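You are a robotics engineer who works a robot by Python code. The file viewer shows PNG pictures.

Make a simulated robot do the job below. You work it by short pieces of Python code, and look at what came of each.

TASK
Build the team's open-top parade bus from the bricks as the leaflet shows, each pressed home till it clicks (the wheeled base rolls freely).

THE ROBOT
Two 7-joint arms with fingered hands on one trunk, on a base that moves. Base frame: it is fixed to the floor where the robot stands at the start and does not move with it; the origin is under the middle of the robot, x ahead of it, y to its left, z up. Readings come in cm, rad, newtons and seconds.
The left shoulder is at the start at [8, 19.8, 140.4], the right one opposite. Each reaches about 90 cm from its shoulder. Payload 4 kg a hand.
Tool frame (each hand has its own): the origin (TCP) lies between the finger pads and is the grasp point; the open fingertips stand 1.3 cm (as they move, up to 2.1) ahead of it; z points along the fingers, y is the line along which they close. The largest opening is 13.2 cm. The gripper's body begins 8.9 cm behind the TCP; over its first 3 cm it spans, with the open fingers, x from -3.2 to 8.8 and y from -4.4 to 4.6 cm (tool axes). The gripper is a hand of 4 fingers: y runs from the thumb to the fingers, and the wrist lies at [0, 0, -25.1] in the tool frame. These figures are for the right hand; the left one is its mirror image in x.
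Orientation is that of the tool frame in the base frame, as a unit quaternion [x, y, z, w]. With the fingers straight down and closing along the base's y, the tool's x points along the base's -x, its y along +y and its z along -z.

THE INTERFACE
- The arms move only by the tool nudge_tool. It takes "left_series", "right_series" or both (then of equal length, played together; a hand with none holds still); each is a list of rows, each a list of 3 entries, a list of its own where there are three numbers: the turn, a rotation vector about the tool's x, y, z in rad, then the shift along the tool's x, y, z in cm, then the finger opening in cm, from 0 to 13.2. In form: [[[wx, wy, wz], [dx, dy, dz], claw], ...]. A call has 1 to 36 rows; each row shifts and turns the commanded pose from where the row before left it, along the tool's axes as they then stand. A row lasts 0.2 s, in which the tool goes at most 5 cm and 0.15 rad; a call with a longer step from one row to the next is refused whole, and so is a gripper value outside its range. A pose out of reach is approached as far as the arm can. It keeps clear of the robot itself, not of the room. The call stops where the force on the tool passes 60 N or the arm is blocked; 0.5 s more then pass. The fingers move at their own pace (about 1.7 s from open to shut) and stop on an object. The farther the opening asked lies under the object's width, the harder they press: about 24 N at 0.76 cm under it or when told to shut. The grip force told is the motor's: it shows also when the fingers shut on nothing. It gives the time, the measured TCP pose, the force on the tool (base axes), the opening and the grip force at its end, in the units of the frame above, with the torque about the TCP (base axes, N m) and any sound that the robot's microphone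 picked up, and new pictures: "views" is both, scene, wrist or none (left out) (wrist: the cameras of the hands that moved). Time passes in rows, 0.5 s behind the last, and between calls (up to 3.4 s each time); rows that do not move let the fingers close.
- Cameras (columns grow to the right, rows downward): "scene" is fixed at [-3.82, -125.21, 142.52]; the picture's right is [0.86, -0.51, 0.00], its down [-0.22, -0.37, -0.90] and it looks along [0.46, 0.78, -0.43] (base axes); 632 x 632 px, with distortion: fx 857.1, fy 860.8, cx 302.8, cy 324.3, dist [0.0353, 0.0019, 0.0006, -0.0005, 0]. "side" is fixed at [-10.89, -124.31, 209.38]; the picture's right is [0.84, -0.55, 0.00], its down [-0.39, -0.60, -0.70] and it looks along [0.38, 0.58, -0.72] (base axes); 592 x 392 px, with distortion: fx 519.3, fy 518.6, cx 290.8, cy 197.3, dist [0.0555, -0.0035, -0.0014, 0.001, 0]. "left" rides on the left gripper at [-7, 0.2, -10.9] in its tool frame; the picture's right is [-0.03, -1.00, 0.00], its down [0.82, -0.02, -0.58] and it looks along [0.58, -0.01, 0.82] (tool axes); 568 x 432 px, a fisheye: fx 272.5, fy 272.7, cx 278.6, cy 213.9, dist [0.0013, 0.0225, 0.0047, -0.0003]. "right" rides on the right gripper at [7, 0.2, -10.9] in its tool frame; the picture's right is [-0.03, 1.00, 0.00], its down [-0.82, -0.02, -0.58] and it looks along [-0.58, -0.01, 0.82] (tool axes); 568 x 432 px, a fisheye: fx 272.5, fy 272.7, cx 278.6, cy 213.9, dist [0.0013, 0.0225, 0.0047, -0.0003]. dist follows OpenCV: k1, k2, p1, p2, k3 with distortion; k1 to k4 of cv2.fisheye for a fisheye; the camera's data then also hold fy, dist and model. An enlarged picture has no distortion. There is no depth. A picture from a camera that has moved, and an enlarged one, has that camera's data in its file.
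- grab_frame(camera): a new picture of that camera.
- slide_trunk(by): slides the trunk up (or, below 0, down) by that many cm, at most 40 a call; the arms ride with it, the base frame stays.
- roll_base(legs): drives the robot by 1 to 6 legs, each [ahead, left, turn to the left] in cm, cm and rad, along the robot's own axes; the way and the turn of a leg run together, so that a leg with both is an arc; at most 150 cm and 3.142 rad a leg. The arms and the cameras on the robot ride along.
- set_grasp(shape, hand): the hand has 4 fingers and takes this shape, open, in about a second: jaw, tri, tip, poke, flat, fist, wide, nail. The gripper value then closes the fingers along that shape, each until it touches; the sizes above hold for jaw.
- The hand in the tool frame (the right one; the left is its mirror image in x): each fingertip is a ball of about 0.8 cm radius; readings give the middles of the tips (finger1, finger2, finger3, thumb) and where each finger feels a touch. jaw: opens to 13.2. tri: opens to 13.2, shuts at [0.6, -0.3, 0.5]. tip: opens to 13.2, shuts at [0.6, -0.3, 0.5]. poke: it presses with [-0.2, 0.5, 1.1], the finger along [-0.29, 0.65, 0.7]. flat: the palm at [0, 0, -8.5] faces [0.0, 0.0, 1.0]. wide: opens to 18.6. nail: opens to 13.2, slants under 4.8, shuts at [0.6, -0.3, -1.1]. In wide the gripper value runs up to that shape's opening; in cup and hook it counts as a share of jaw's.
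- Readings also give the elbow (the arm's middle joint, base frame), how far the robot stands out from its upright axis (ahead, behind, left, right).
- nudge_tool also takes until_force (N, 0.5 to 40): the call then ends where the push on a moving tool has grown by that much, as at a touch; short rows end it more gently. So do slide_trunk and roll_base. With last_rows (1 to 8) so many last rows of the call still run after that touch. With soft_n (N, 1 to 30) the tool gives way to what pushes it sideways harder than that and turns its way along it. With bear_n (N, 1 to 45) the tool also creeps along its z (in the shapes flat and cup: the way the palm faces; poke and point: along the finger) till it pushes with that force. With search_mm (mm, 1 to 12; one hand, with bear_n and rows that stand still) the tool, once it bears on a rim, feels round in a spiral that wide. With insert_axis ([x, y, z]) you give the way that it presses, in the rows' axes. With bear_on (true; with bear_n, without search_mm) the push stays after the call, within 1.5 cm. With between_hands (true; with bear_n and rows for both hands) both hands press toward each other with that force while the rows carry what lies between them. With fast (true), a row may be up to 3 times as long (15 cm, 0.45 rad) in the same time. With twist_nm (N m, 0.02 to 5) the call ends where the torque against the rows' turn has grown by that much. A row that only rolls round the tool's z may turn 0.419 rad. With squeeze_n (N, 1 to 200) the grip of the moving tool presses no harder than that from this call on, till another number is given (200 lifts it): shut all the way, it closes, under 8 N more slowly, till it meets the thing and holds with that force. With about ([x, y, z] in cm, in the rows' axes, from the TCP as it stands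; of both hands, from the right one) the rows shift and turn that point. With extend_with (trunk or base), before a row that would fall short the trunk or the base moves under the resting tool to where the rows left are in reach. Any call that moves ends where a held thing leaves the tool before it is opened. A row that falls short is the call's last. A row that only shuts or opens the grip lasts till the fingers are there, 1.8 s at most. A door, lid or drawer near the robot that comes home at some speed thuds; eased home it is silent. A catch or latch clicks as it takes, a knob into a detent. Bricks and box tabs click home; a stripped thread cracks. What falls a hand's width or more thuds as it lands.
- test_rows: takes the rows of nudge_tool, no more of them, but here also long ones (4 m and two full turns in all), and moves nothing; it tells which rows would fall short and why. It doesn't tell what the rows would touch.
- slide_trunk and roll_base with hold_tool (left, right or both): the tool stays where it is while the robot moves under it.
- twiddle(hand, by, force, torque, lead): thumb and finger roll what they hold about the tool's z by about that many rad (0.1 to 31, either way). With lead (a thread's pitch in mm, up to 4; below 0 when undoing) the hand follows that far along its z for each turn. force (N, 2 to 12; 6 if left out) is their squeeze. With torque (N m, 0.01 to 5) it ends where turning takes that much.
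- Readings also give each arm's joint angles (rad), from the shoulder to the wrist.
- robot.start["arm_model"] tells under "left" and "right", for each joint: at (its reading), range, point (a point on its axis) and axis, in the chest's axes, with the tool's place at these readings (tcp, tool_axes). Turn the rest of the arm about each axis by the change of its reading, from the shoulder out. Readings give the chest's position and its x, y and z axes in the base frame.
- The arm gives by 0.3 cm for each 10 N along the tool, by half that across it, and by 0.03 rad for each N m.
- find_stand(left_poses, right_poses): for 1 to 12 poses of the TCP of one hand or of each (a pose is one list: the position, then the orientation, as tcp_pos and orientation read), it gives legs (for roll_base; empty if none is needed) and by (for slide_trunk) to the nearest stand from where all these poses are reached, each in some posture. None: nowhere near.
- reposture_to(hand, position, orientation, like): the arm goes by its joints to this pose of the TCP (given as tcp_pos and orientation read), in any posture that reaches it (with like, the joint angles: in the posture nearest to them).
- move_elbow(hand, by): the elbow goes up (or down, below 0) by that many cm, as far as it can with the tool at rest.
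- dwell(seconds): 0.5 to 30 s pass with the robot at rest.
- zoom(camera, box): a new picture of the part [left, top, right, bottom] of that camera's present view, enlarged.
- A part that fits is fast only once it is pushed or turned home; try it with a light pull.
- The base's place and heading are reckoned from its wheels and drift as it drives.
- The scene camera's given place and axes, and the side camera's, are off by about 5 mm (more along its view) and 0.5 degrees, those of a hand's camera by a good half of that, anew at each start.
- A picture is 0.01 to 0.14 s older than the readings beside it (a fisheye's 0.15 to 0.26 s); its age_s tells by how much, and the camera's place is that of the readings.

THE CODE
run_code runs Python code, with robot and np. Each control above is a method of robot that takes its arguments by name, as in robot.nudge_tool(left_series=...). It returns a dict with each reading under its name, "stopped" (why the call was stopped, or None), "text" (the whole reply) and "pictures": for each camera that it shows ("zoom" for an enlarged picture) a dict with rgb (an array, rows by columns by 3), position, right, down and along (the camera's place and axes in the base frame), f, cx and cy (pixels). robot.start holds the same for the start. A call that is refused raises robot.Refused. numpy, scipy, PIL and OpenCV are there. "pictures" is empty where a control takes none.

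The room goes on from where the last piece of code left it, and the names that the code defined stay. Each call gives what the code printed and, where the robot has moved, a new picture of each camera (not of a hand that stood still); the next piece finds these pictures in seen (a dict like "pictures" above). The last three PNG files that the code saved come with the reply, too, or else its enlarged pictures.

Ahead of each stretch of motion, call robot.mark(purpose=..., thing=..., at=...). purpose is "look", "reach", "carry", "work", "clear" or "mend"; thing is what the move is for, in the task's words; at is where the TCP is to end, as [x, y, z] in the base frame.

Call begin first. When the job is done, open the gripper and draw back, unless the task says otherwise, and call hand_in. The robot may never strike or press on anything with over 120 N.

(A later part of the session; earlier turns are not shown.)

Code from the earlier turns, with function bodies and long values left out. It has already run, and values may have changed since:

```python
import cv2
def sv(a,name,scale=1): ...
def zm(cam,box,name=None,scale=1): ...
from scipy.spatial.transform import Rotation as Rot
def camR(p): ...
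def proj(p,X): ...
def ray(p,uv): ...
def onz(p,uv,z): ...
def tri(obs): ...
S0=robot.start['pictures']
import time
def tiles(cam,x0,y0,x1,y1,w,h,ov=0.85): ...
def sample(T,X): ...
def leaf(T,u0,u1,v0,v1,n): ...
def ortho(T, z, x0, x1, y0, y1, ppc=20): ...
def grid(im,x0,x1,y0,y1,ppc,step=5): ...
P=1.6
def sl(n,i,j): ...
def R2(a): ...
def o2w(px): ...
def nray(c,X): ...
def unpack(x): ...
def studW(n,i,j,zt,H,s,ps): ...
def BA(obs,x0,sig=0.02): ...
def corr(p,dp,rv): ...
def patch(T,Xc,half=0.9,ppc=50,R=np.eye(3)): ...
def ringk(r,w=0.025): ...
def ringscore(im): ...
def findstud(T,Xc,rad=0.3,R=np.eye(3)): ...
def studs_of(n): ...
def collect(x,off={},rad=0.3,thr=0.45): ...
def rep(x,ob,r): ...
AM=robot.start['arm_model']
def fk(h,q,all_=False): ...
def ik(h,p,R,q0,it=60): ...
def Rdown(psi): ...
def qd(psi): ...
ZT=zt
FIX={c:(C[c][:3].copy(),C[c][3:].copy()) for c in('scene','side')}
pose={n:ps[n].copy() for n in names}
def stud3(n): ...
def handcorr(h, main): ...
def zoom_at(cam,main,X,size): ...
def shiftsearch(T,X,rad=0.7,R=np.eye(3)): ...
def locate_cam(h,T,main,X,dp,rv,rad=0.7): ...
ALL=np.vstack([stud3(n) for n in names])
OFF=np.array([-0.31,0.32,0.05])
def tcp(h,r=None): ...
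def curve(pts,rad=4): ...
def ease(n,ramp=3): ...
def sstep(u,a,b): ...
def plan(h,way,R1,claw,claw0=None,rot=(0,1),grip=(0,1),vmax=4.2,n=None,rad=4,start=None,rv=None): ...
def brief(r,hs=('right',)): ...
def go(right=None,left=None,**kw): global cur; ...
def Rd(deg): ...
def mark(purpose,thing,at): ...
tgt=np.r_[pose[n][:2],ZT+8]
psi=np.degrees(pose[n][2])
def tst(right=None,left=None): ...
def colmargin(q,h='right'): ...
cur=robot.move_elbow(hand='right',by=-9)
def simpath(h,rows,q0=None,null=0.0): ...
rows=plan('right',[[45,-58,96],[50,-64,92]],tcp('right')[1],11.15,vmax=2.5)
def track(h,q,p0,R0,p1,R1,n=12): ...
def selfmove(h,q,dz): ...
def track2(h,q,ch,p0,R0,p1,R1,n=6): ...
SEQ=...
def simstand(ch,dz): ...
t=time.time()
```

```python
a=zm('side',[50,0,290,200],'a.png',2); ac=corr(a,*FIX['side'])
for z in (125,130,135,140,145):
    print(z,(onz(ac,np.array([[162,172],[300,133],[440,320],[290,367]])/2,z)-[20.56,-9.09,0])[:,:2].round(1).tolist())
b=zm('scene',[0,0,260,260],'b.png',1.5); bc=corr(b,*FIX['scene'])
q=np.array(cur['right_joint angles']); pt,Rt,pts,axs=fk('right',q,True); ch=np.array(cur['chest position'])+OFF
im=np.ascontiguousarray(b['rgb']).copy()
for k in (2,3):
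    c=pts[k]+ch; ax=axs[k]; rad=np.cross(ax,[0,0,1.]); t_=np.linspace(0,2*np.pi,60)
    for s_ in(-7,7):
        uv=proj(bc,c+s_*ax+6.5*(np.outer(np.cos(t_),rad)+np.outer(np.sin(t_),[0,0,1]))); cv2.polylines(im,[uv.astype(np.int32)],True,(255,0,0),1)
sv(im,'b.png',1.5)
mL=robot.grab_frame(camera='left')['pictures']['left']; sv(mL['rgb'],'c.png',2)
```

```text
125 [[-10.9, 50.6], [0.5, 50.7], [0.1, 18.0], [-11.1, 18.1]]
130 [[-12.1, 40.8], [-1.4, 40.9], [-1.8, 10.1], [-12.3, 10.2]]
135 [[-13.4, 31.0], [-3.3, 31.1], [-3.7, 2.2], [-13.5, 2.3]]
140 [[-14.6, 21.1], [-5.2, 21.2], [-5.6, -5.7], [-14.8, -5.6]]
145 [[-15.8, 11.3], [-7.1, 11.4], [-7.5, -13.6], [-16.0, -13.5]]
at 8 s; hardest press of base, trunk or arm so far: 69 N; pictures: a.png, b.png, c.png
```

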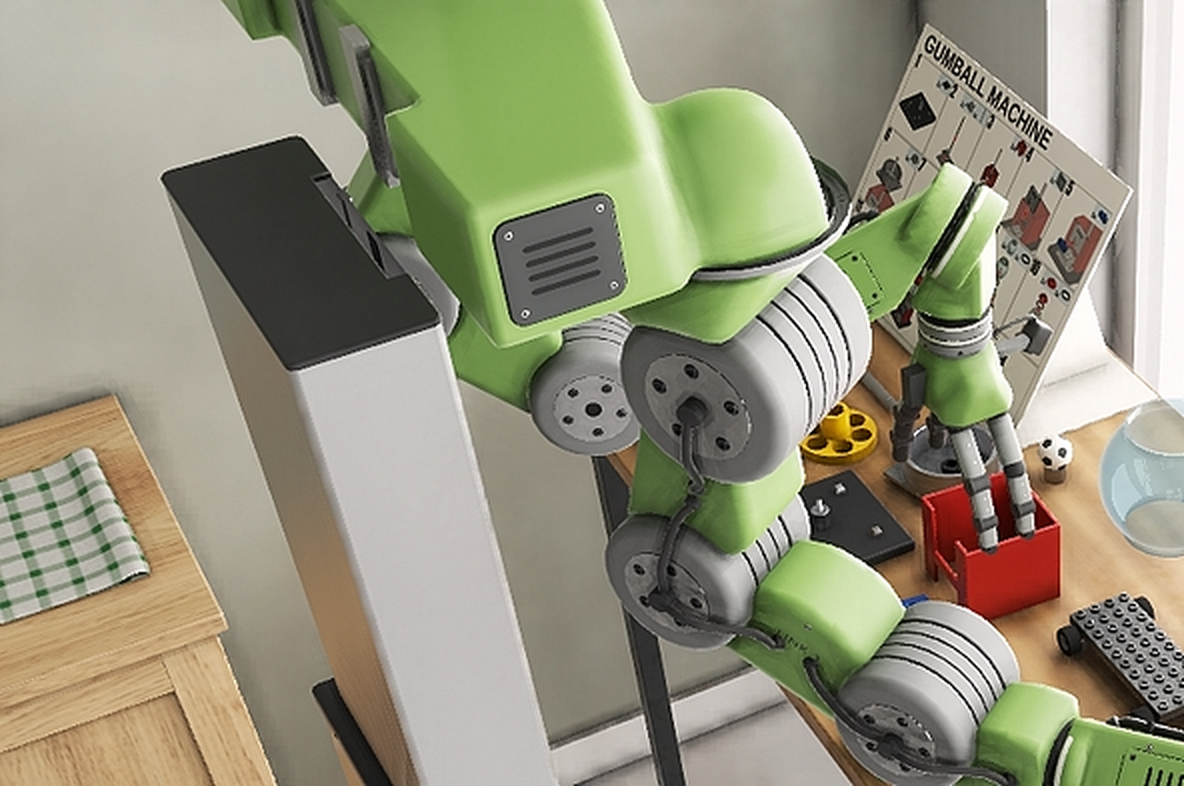

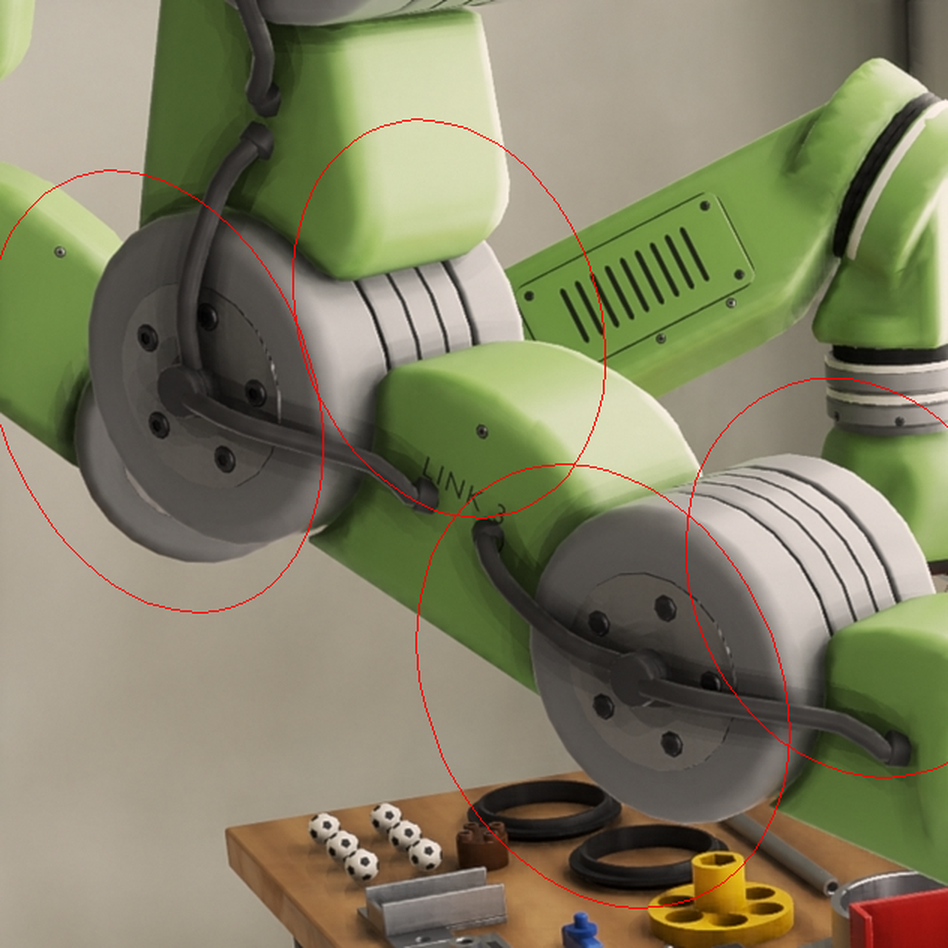

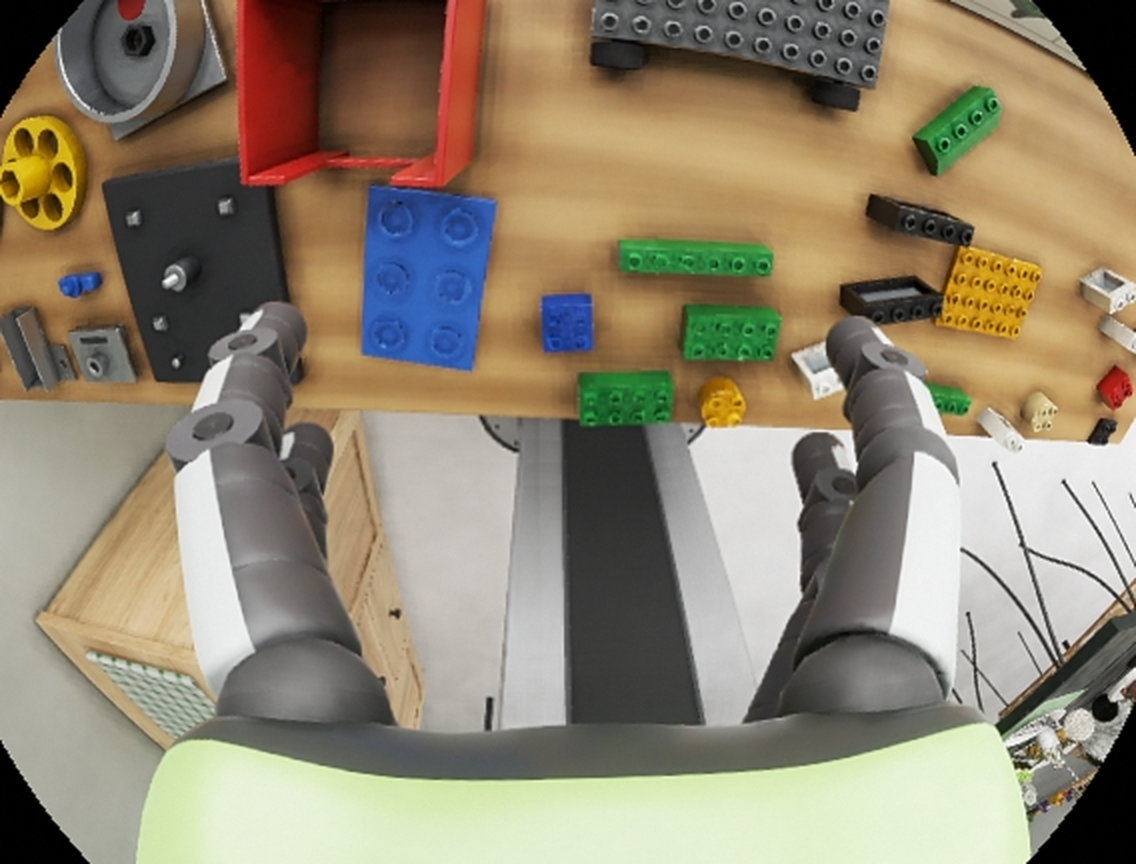

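```python
def colmargin(q,h='right'):
    pts=fk(h,np.array(q),True); ax=pts[3][2]; rad=np.cross(ax,[0,0,1.]); rad/=np.linalg.norm(rad); a=np.linspace(-1,1,11)
    E=np.vstack([c+np.outer(a,ax)*5+s_*5*rad for s_ in(-1,1) for c in pts[2][2:4]]+[c+np.outer(a,rad)*5+s_*5*ax for s_ in(-1,1) for c in pts[2][2:4]])
    dx=E[:,0]+7.1; dy=np.abs(E[:,1])-12.5
    return float(np.where((dx>0)&(dy>0),np.hypot(dx,dy),np.maximum(dx,dy)).min())
print(colmargin([0.972,-1.019,1.627,1.21,0.834,-2.297,-1.587]))
for ch_ in [(20.6,-9,140.4)]:
    for dz in (0,-5,-7,-8,-9): print(ch_,dz,simstand(ch_,dz),selfmove('right',cur['right_joint angles'],dz))
n='g24a'
rowsR=plan('right',[[63,-45,90],[60,-22,89],tgt],Rd(psi),4.6,rad=10,grip=(0,0.6))
print(simpath('right',rowsR))
print(simpath('right',rowsR,selfmove('right',cur['right_joint angles'],-7)))
```

```text
-0.017877427244428645
(20.6, -9, 140.4) 0 tan -2.9 wc -2.9 g24a -2.6 blk -2.0 | jm 0.00 err 12.45 [ 1.011 -0.3    1.23   0.756  0.709 -2.093 -1.752]
(20.6, -9, 140.4) -5 wc -1.9 g24a -1.1 tan -1.0 p46 0.2 | jm 0.12 err 0.04 [ 1.011 -0.106  0.736  1.218  0.877 -2.359 -1.584]
(20.6, -9, 140.4) -7 wc 0.4 g16b 0.8 g24a 1.0 tan 4.4 | jm 0.09 err 0.04 [ 1.011  0.039  0.428  1.448  0.971 -2.488 -1.491]
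(20.6, -9, 140.4) -8 wc 0.5 g16b 0.8 g24a 3.1 tan 4.4 | jm 0.08 err 0.03 [ 1.011  0.149  0.203  1.595  1.026 -2.558 -1.436]
(20.6, -9, 140.4) -9 wc 0.5 g16b 0.9 g24a 3.8 tan 4.4 | jm 0.07 err 0.03 [ 1.011  0.253 -0.005  1.717  1.059 -2.599 -1.403]
[[ 0.998 -0.314  1.245  0.747  0.701 -2.082 -1.69   5.435]
 [ 0.948 -0.358  1.272  0.757  0.697 -2.073 -1.583  4.763]
 [ 0.863 -0.415  1.307  0.769  0.689 -2.056 -1.435  3.845]
 [ 0.761 -0.463  1.337  0.772  0.679 -2.034 -1.261  3.325]
 [ 0.654 -0.492  1.359  0.762  0.667 -2.01  -1.078  3.371]
 [ 0.547 -0.526  1.384  0.755  0.655 -1.985 -0.887  3.141]
 [ 0.438 -0.57   1.414  0.754  0.643 -1.961 -0.69   2.566]
 [ 0.327 -0.628  1.449  0.761  0.632 -1.937 -0.488  1.646]
 [ 0.215 -0.696  1.488  0.775  0.62  -1.913 -0.284  0.437]
 [ 0.097 -0.762  1.525  0.787  0.608 -1.888 -0.075  0.61 ]
 [-0.026 -0.813  1.555  0.791  0.595 -1.862  0.136  2.595]
 [-0.153 -0.859  1.578  0.792  0.58  -1.831  0.345  4.397]
 [-0.283 -0.903  1.596  0.793  0.564 -1.796  0.548  6.093]
 [-0.415 -0.947  1.609  0.796  0.545 -1.756  0.744  7.625]
 [-0.532 -0.982  1.616  0.797  0.528 -1.719  0.918  8.809]
 [-0.607 -0.994  1.62   0.788  0.517 -1.696  1.045  9.5  ]
 [-0.636 -0.997  1.623  0.781  0.513 -1.687  1.119  9.78 ]]
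[[ 0.998  0.027  0.436  1.447  0.965 -2.482 -1.427 10.311]
 [ 0.948 -0.009  0.457  1.461  0.964 -2.48  -1.317  9.892]
 [ 0.863 -0.058  0.484  1.478  0.959 -2.471 -1.165  9.402]
 [ 0.761 -0.099  0.509  1.487  0.947 -2.454 -0.993  9.156]
 [ 0.654 -0.128  0.53   1.483  0.931 -2.43  -0.813  9.143]
 [ 0.547 -0.16   0.553  1.481  0.916 -2.407 -0.625  8.878]
 [ 0.438 -0.2    0.579  1.485  0.903 -2.387 -0.43   8.293]
 [ 0.327 -0.249  0.608  1.496  0.891 -2.369 -0.229  7.372]
 [ 0.215 -0.305  0.64   1.512  0.88  -2.352 -0.023  6.136]
 [ 0.097 -0.359  0.671  1.526  0.868 -2.334  0.185  4.768]
 [-0.026 -0.404  0.698  1.532  0.852 -2.311  0.394  4.117]
 [-0.153 -0.444  0.719  1.535  0.832 -2.281  0.597  4.65 ]
 [-0.283 -0.483  0.733  1.538  0.808 -2.245  0.793  6.107]
 [-0.415 -0.522  0.742  1.544  0.78  -2.202  0.98   7.64 ]
 [-0.532 -0.554  0.745  1.547  0.754 -2.16   1.145  8.819]
 [-0.607 -0.568  0.749  1.541  0.739 -2.135  1.267  9.467]
 [-0.636 -0.573  0.753  1.535  0.732 -2.125  1.338  9.701]]
at 8 s; hardest press of base, trunk or arm so far: 69 N; pictures: none, as the robot has not moved
```

```python
mark('mend','right elbow clear of the trunk',tcp('right')[0])
cur=robot.move_elbow(hand='right',by=-8)
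brief(cur); print(cur['right_joint angles'],cur['right_elbow'],colmargin(cur['right_joint angles']))
rowsR=plan('right',[[63,-45,90],[60,-22,89],tgt],Rd(psi),4.6,rad=10,grip=(0,0.6))
print(simpath('right',rowsR)[:,-1])
for e in ([62,20,98],[64,18,97],[66,20,98]):
    rowsL=plan('left',[e],Rd(0),13.2,n=10); print(e,simpath('left',rowsL)[:,-1])
```

```text
t 9.3 stopped: None
right W [ 50.1  -63.96  92.06] rpy [ 0.19  0.59 -7.11] F [-0.2, 0.2, -0.1] T [-0.02, 0.05, 0.02] w 11.22 g 0.1
  > hardest press of base, trunk or arm so far: 69 N
  > stops so far: 1
[1.011, -0.3, 1.234, 0.75, 0.705, -2.086, -1.756] [34.16, -37.93, 117.35] 5.645461070048179
[5.471 4.798 3.877 3.35  3.387 3.15  2.571 1.65  0.441 0.605 2.591 4.394 6.092 7.624 8.808 9.5   9.78 ]
[62, 20, 98] [6.842 6.262 5.278 4.065 2.758 1.424 1.038 1.812 2.327 2.497]
[64, 18, 97] [6.853 6.317 5.408 4.309 3.176 2.195 2.053 2.746 3.336 3.535]
[66, 20, 98] [6.825 6.224 5.199 3.98  2.765 2.273 2.991 4.129 4.858 5.154]
at 9 s; hardest press of base, trunk or arm so far: 69 N; pictures: scene, side
```

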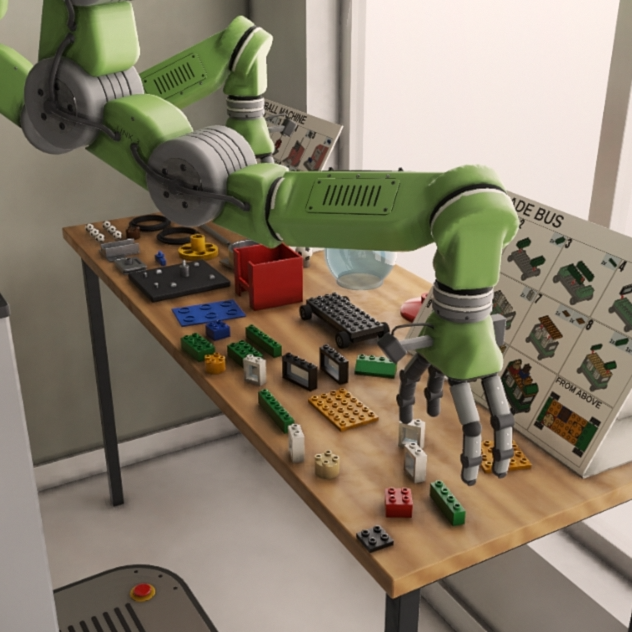

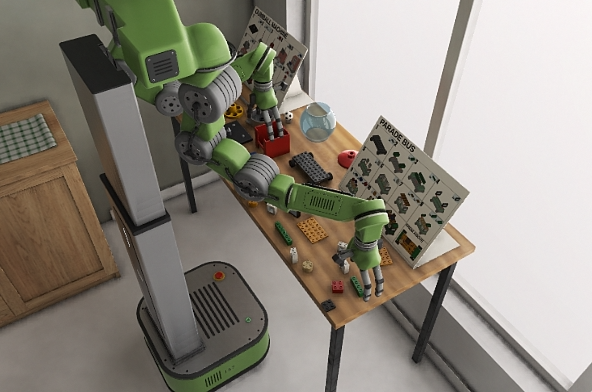

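```python
def posture(h,p,R,j3,q0=None):
    ch=np.array(cur['chest position'])+OFF; q=np.array(q0 if q0 is not None else cur[h+'_joint angles'],float); rg=np.array(AM[h]['range'])
    p0,R0=fk(h,q); rv=Rot.from_matrix(R@R0.T).as_rotvec(); j0=q[2]; keep=[0,1,3,4,5,6]
    for f in np.linspace(0,1,21)[1:]:
        pp=p0+(np.asarray(p)-ch-p0)*f; RR=Rot.from_rotvec(rv*f).as_matrix()@R0; q[2]=j0+(j3-j0)*f
        for _ in range(5):
            pt,Rt,pts,axs=fk(h,q,True); e=np.r_[(pp-pt)/100,Rot.from_matrix(RR@Rt.T).as_rotvec()]
            J=np.vstack([np.cross(axs,pt-pts).T/100,axs.T])[:,keep]; q[keep]+=np.linalg.pinv(J)@e
    return q,np.minimum(q-rg[:,0],rg[:,1]-q).min()
def jointpath(h,q1,n=10):
    ch=np.array(cur['chest position'])+OFF; q0=np.array(cur[h+'_joint angles']); out=[]
    for f in np.linspace(0,1,n+1):
        q=q0+(q1-q0)*f; p,R=fk(h,q); out.append(np.r_[p+ch,np.degrees(np.arccos(-R[2,2])),colmargin(q,h)])
    return np.array(out)
tgt=np.r_[pose['g24a'][:2],ZT+8.5]
for j3 in (0.3,0.5):
    q1,mg=posture('right',tgt,Rd(psi),j3); print(q1,mg); print(jointpath('right',q1))
rowsL=plan('left',[[66,10,98],[67,24,98]],Rd(0),13.2,rad=8); print(simpath('left',rowsL)[:,-1],tst(left=rowsL))
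```

```text
[-0.636 -0.328  0.3    1.851  0.842 -2.301  1.448] 0.5618106584604514
code35:14: RuntimeWarning: invalid value encountered in arccos
  q=q0+(q1-q0)*f; p,R=fk(h,q); out.append(np.r_[p+ch,np.degrees(np.arccos(-R[2,2])),colmargin(q,h)])
[[ 50.294 -63.796  92.191   0.367   5.645]
 [ 55.232 -59.121  91.162   0.336   5.511]
 [ 59.13  -53.707  90.212   0.314   6.122]
 [ 61.879 -47.793  89.352   0.297   6.492]
 [ 63.426 -41.629  88.595   0.279   6.424]
 [ 63.776 -35.469  87.953   0.256   5.888]
 [ 62.986 -29.552  87.434   0.225   5.255]
 [ 61.164 -24.093  87.048   0.183   5.529]
 [ 58.457 -19.275  86.803   0.128   6.634]
 [ 55.043 -15.236  86.706   0.048   8.224]
 [ 51.123 -12.069  86.76      nan   9.704]]
[-0.636 -0.436  0.5    1.725  0.805 -2.243  1.411] 0.6192936879124917
[[ 50.294 -63.796  92.191   0.367   5.645]
 [ 55.169 -59.066  91.251   0.328   5.346]
 [ 59.008 -53.634  90.377   0.293   5.779]
 [ 61.715 -47.73   89.577   0.26    5.979]
 [ 63.242 -41.593  88.862   0.227   5.744]
 [ 63.594 -35.466  88.239   0.194   5.04 ]
 [ 62.828 -29.578  87.716   0.158   4.319]
 [ 61.044 -24.137  87.301   0.118   4.856]
 [ 58.381 -19.319  87.      0.071   6.401]
 [ 55.011 -15.265  86.818     nan   8.222]
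 [ 51.123 -12.069  86.76      nan   9.701]]
[6.785 6.101 5.    3.847 3.576 4.157 5.168 6.054 6.66  6.887] every row is in reach
at 9 s; hardest press of base, trunk or arm so far: 69 N; pictures: scene, side
```

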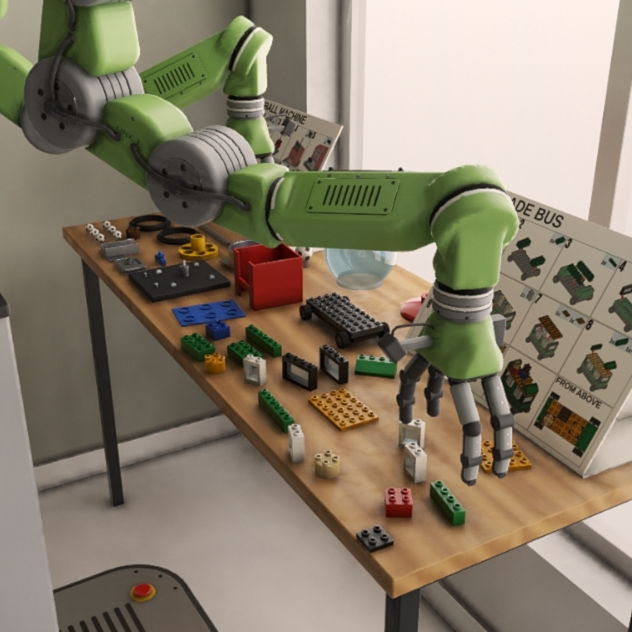

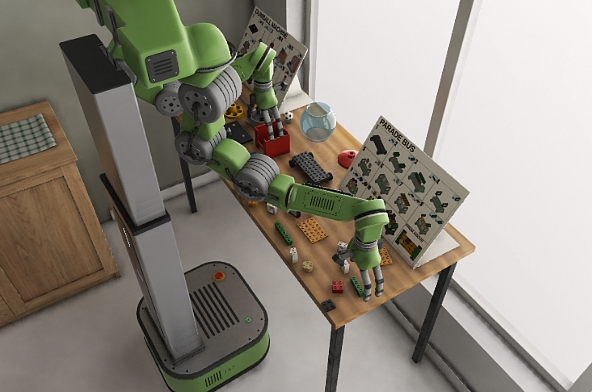

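```python
def still(n,c0,c1): return [[[0,0,0],[0,0,0],float(c0+(c1-c0)*min(1,(k+1)/max(1,n-2)))] for k in range(n)]
mark('clear','left hand out of the way of the bricks',[67,24,98])
go(still(len(rowsL),11.2,4.6),rowsL); print(cur['right_fingertips'],cur['left_joint angles'],colmargin(cur['left_joint angles'],'left'))
def repost(h,p,R,j3):
    global cur
    q1,mg=posture(h,p,R,j3)
    cur=robot.reposture_to(hand=h,position=[float(v) for v in np.asarray(p)-OFF],orientation=[float(v) for v in Rot.from_matrix(R).as_quat()],like=[float(v) for v in q1])
    brief(cur,[h]); print(cur[h+'_joint angles'],'margin',round(colmargin(cur[h+'_joint angles'],h),1))
if not cur['stopped']:
    mark('reach','green 2x4 brick',tgt); repost('right',tgt,Rd(psi),0.3); print(tgt,psi)
```

```text
t 12.5 stopped: None
right W [ 49.84 -63.68  92.05] rpy [ 0.09  0.46 -7.11] F [-0.1, 0.6, -0.1] T [-0.01, -0.01, -0.02] w 4.6 g 0.1
left W [66.84 24.16 98.05] rpy [-0.    0.11 -0.34] F [-0.1, -0.5, -0.1] T [-0.01, 0.05, -0.03] w 13.18 g 0.1
  > left joints allow a turn about the tool's z of: [0.349, -6.109]
  > right joints allow a turn about the tool's z of: [4.887, -1.396]
  > hardest press of base, trunk or arm so far: 69 N
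  > stops so far: 1
[[1.89, 3.0, 0.55], [-1.83, 3.05, 0.52], [-1.77, -3.1, 0.46], [1.82, -3.07, 0.55]] [0.34, -0.318, 1.236, 0.963, 2.229, 2.405, -2.824] 6.3268640227985316
t 16.7 stopped: None
right W [ 51.24 -12.14  86.76] rpy [  0.24   0.08 -88.38] F [0.1, 0.3, 0.6] T [0.0, 0.0, -0.03] w 4.61 g 0.0
  > hardest press of base, trunk or arm so far: 69 N
  > stops so far: 1
[-0.63, -0.972, 1.52, 0.934, 0.555, -1.784, 1.152] margin 9.7
[ 51.123 -12.069  86.76 ] -88.34369061359153
at 17 s; hardest press of base, trunk or arm so far: 69 N; pictures: scene, right, left, side
```

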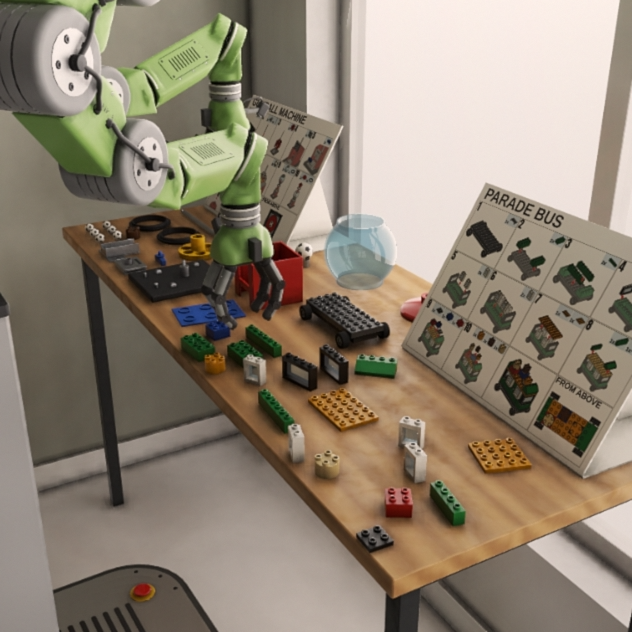

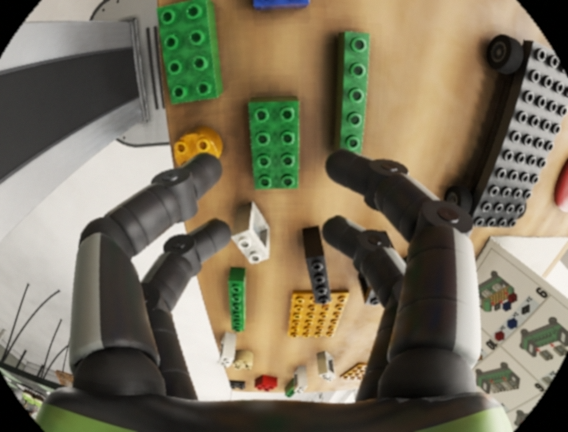

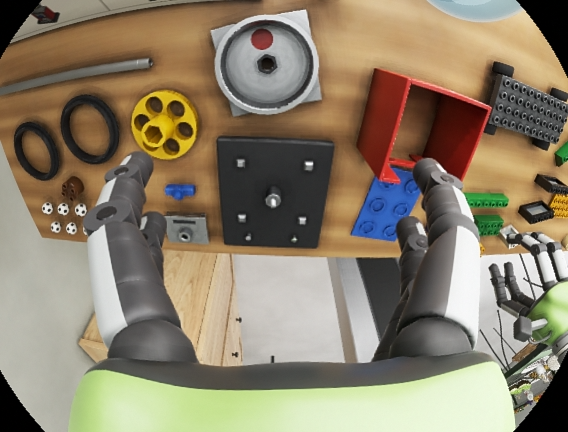

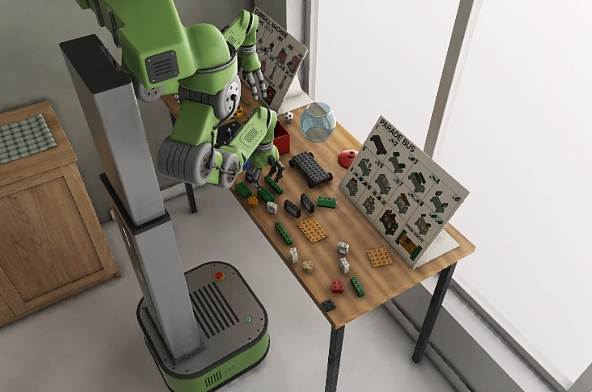

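```python
def fixT(c,X,size=None):
    main=corr(S0[c],*FIX[c]); size=size or (105 if c=='scene' else 98)
    return corr(zoom_at(c,main,np.atleast_2d(X),size),*FIX[c])
mR=robot.grab_frame(camera='right')['pictures']['right']
TR=[zm('right',b) for b in([215,80,335,200],[300,20,420,140],[150,0,270,120],[270,220,390,340],[450,30,568,230])]
dp,rv=handcorr('right',mR); o=locate_cam('right',TR,mR,ALL,dp+OFF,rv); print('pred',dp+OFF,rv,'found',o)
p,R=tcp('right'); tips=np.array(cur['right_fingertips'])@R.T+p
def drawballs(pic,Cs,r=0.8):
    im=np.ascontiguousarray(pic['rgb']).copy(); im=cv2.resize(im,None,fx=2,fy=2,interpolation=cv2.INTER_CUBIC)
    for c in Cs:
        d=c-pic['position']; d/=np.linalg.norm(d); a=np.cross(d,[0.1,0.2,1]); a/=np.linalg.norm(a); b=np.cross(d,a); t_=np.linspace(0,2*np.pi,40)
        uv=proj(pic,c+r*(np.outer(np.cos(t_),a)+np.outer(np.sin(t_),b))); cv2.polylines(im,[((uv*2+0.5)*16).astype(np.int32)],True,(255,0,0),1,cv2.LINE_AA,4)
    return im
zr=corr(zm('right',[170,110,390,290]),o[0],o[1]); sv(drawballs(zr,tips),'a.png')
zs=fixT('scene',p); sv(drawballs(zs,tips),'b.png')
zd=fixT('side',p); sv(drawballs(zd,tips),'c.png')
```

```text
pred [-0.359  0.377 -0.437] [-0.005 -0.004  0.002] found (array([-0.125,  0.122, -0.353]), array([-0.003, -0.004,  0.   ]), 93, np.float64(0.005149723500194158))
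at 17 s; hardest press of base, trunk or arm so far: 69 N; pictures: a.png, b.png, c.png
```

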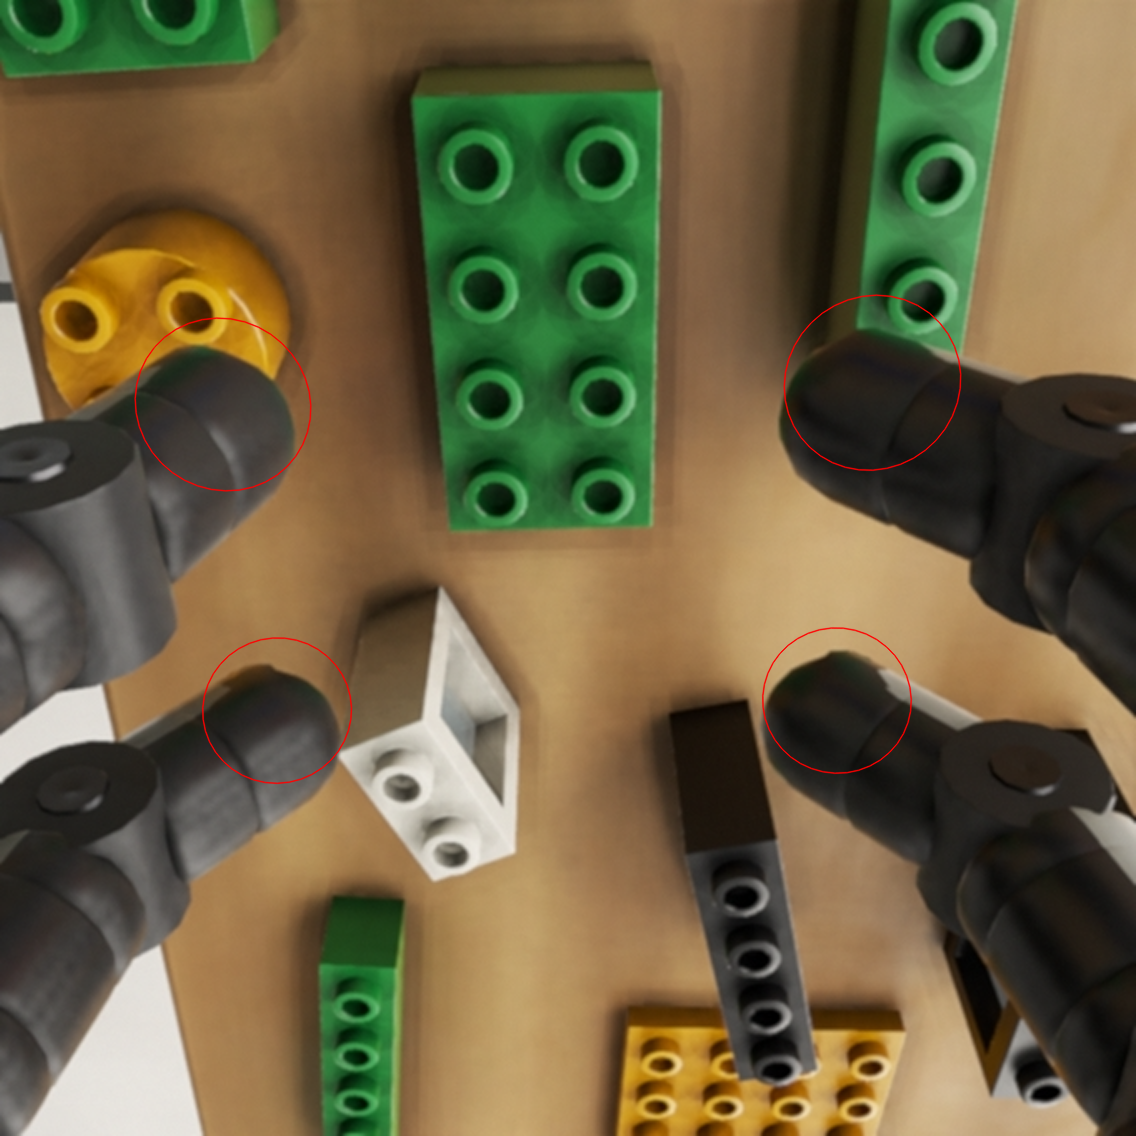

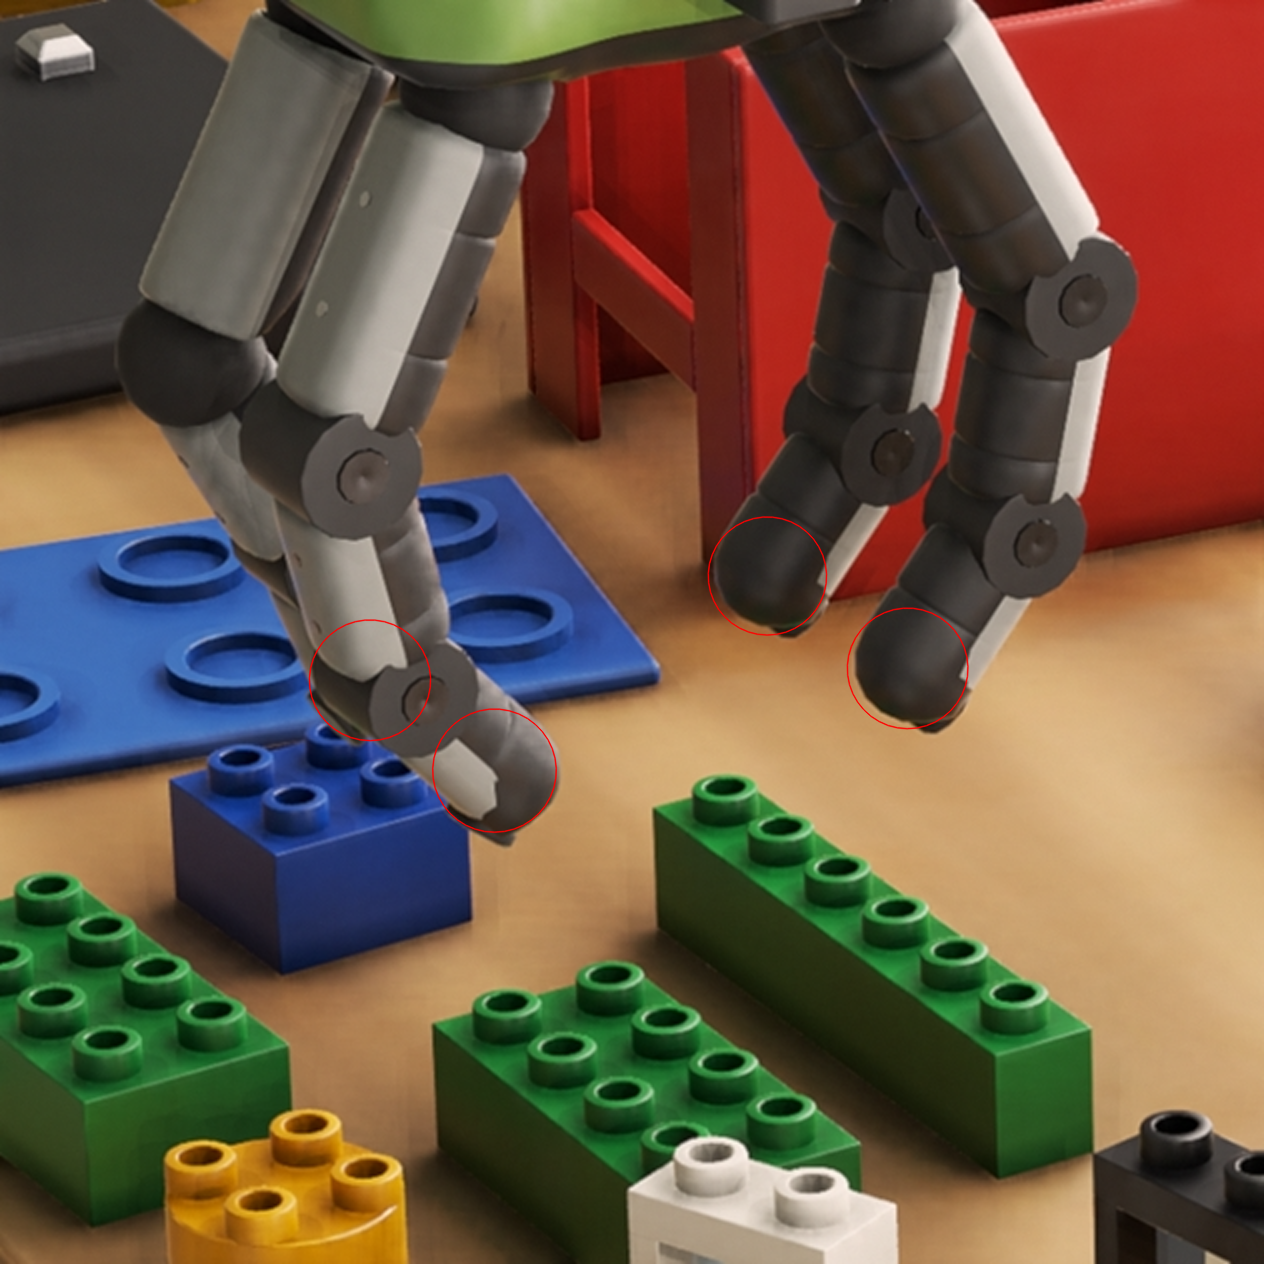

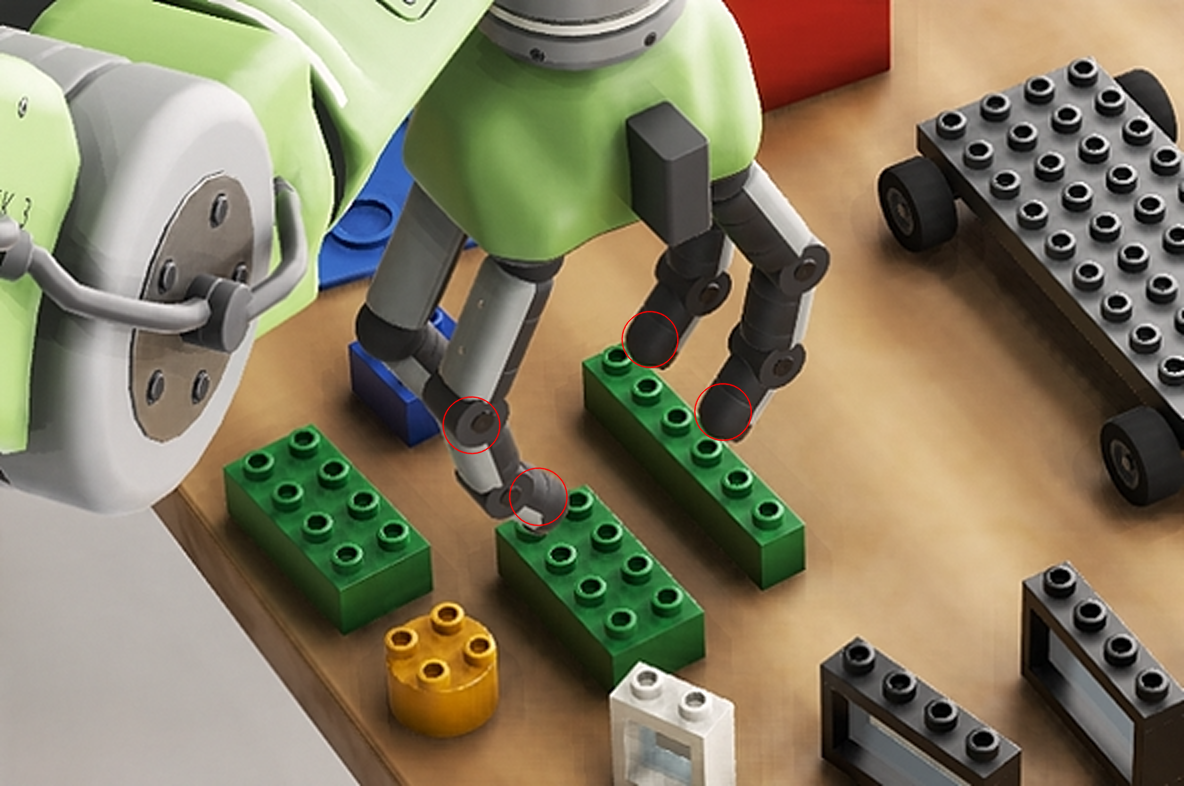

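```python
mc=corr(mR,o[0],o[1]); p,R=tcp('right'); ptrue=p+np.array([-0.075,-0.2,0.13])
# true mount: camera centre and axes in the tool frame
MT={'right':(R.T@(mc['position']-ptrue),camR(mc)@R)}
print(MT['right'])
def tool_from_cam(h,cam):
    R=camR(cam).T@MT[h][1]; return cam['position']-R@MT[h][0],R
def cam_from_tool(h,p,R,main):
    q=dict(main); q['position']=p+R@MT[h][0]; M=MT[h][1]@R.T; q['right'],q['down'],q['along']=M; return q
print(tool_from_cam('right',mc)[0],ptrue)
def closerow(c): return [[[0,0,0],[0,0,0],float(c)]]
g=np.r_[pose['g24a'][:2],ZT+1.95]+np.array([-0.05,0,0])
rows=plan('right',[g+[0,0,3.5],g],Rd(psi),3.9,start=(ptrue,R),rot=(0,0.5),grip=(0,0.3),vmax=2.0,rad=1)
print(len(rows))
mark('reach','green 2x4 brick',g)
go(rows+closerow(2.2)+closerow(2.2)); print(cur['right_fingertips']); print(cur['text'])
```

```text
(array([  7.002,   0.282, -10.337]), array([[-0.024,  1.   , -0.001],
       [-0.815, -0.02 , -0.58 ],
       [-0.579, -0.013,  0.815]]))
[ 51.165 -12.34   86.89 ] [ 51.165 -12.34   86.89 ]
6
t 19.7 stopped: None
right W [ 50.92 -11.84  80.03] rpy [ -0.24  -0.08 -88.22] F [0.0, 0.2, -1.1] T [-0.02, 0.03, 0.0] w 2.8 g 19.1
  > left_mean force: [-0.02, 0.1, -0.21]
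  > right_mean force: [0.14, 0.12, -0.19]
  > right_touch: [[1.83, 1.71, 0.43], [-1.81, 1.56, 0.6], [-1.73, -1.64, 0.35], [1.75, -1.46, 0.42]]
  > right joints allow a turn about the tool's z of: [1.92, -4.189]
  > hardest press of base, trunk or arm so far: 69 N
  > stops so far: 1
[[1.85, 2.12, 0.32], [-1.77, 2.04, 0.47], [-1.82, -1.97, 0.41], [1.74, -2.01, 0.49]]
t: 19.7
left_tcp_pos: [67.1, 23.95, 97.92]
left_orientation: [0.003, 1.0, 0.0, -0.001]
left_contact_force: [0.3, 0.4, -0.4]
left_mean force: [-0.02, 0.1, -0.21]
left_torque: [0.01, -0.01, 0.03]
left_gripper_width: 13.18
left_grasp_force: 0.0
left_shape: jaw
left_fingertips: [[-1.79, 7.43, 0.5], [1.82, 7.35, 0.52], [1.77, -7.41, 0.52], [-1.86, -7.32, 0.5]]
left_joint angles: [0.339, -0.346, 1.316, 0.892, 2.25, 2.375, -2.803]
left_elbow: [38.56, 14.0, 117.65]
right_tcp_pos: [51.23, -12.16, 79.98]
right_orientation: [0.696, 0.718, -0.002, -0.001]
right_contact_force: [0.0, 0.2, -1.1]
right_mean force: [0.14, 0.12, -0.19]
right_torque: [-0.02, 0.03, 0.0]
right_gripper_width: 2.8
right_grasp_force: 19.1
right_shape: jaw
right_fingertips: [[1.85, 2.12, 0.32], [-1.77, 2.04, 0.47], [-1.82, -1.97, 0.41], [1.74, -2.01, 0.49]]
right_touch: [[1.83, 1.71, 0.43], [-1.81, 1.56, 0.6], [-1.73, -1.64, 0.35], [1.75, -1.46, 0.42]]
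right_joint angles: [-0.642, -0.81, 1.332, 0.815, 0.475, -1.599, 1.082]
right_elbow: [28.06, -29.27, 115.68]
right joints allow a turn about the tool's z of: [1.92, -4.189]
trunk travel left (down, up): [-81.0, 3.0]
robot x, y, heading: [20.54, -9.15, -0.0]
stands out: [55.8, 27.5, 41.6, 35.2]
chest position: [20.91, -9.06, 140.07]
chest axes: [[1.0, -0.0053, -0.0013], [0.0053, 1.0, -0.0005], [0.0013, 0.0005, 1.0]]
hardest press of base, trunk or arm so far: 69 N
stops so far: 1
at 20 s; hardest press of base, trunk or arm so far: 69 N; pictures: scene, right, side
```

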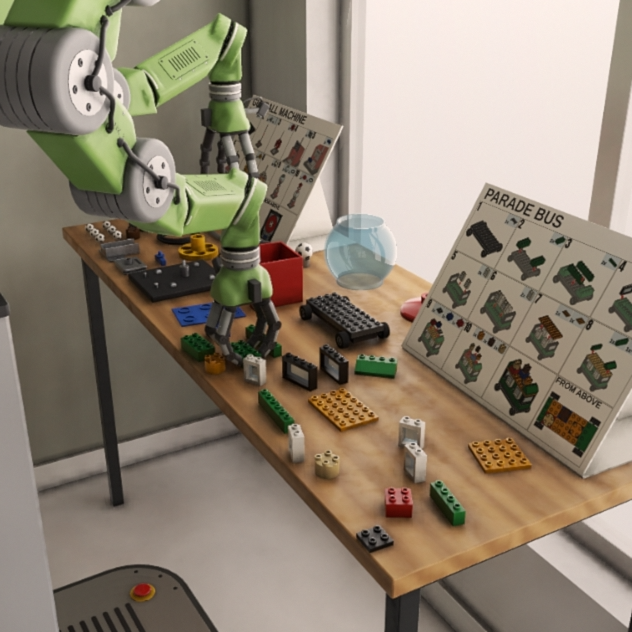

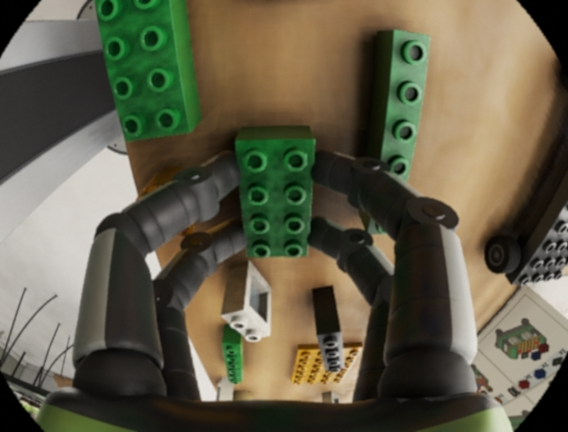

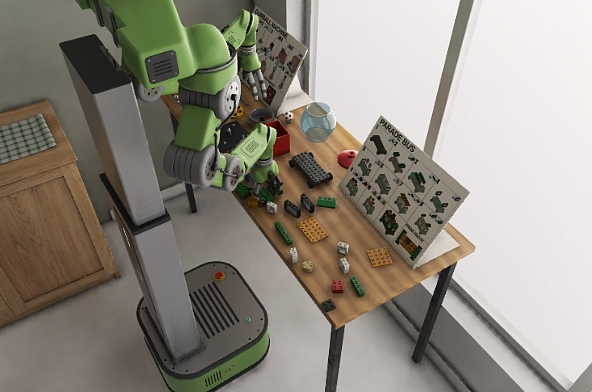

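```python
OFF=np.array([-0.31,0.32,0.05])+np.array([0.05,-0.2,0.13])
def slot(ic,jc,z,b=None):
    b=pose['base'] if b is None else b
    return np.r_[b[:2]+R2(b[2])@np.array([(ic-4.5)*P,(jc-1.5)*P]),ZT+z]
byaw=np.degrees(pose['base'][2])
hv=slot(8.5,1.5,3.2+1.4+1.95); p,R=tcp('right')
rows=plan('right',[p+[0,0,6.5],hv+[0,0,2.2],hv],Rd(byaw+90),2.2,rot=(0.18,0.9),rad=4)
print(len(rows),simpath('right',rows)[:,-1].min(),tst(rows))
mark('carry','green 2x4 brick',hv); go(rows); print(hv,cur['right_joint angles'])
```

```text
18 6.882512515465162 every row is in reach
t 23.6 stopped: None
right W [ 71.34 -16.51  84.96] rpy [ 0.    0.   -2.41] F [0.0, -0.4, -0.4] T [0.01, 0.01, 0.04] w 2.84 g 20.2
  > right_touch: [[1.88, 1.77, 0.45], [-1.87, 1.58, 0.56], [-1.75, -1.63, 0.34], [1.78, -1.44, 0.43]]
  > right joints allow a turn about the tool's z of: [3.665, -2.443]
  > hardest press of base, trunk or arm so far: 69 N
  > stops so far: 1
[ 71.303 -16.483  84.81 ] [-0.283, -0.065, 0.967, 0.602, 0.571, -1.817, -0.681]
at 24 s; hardest press of base, trunk or arm so far: 69 N; pictures: scene, right, side
```

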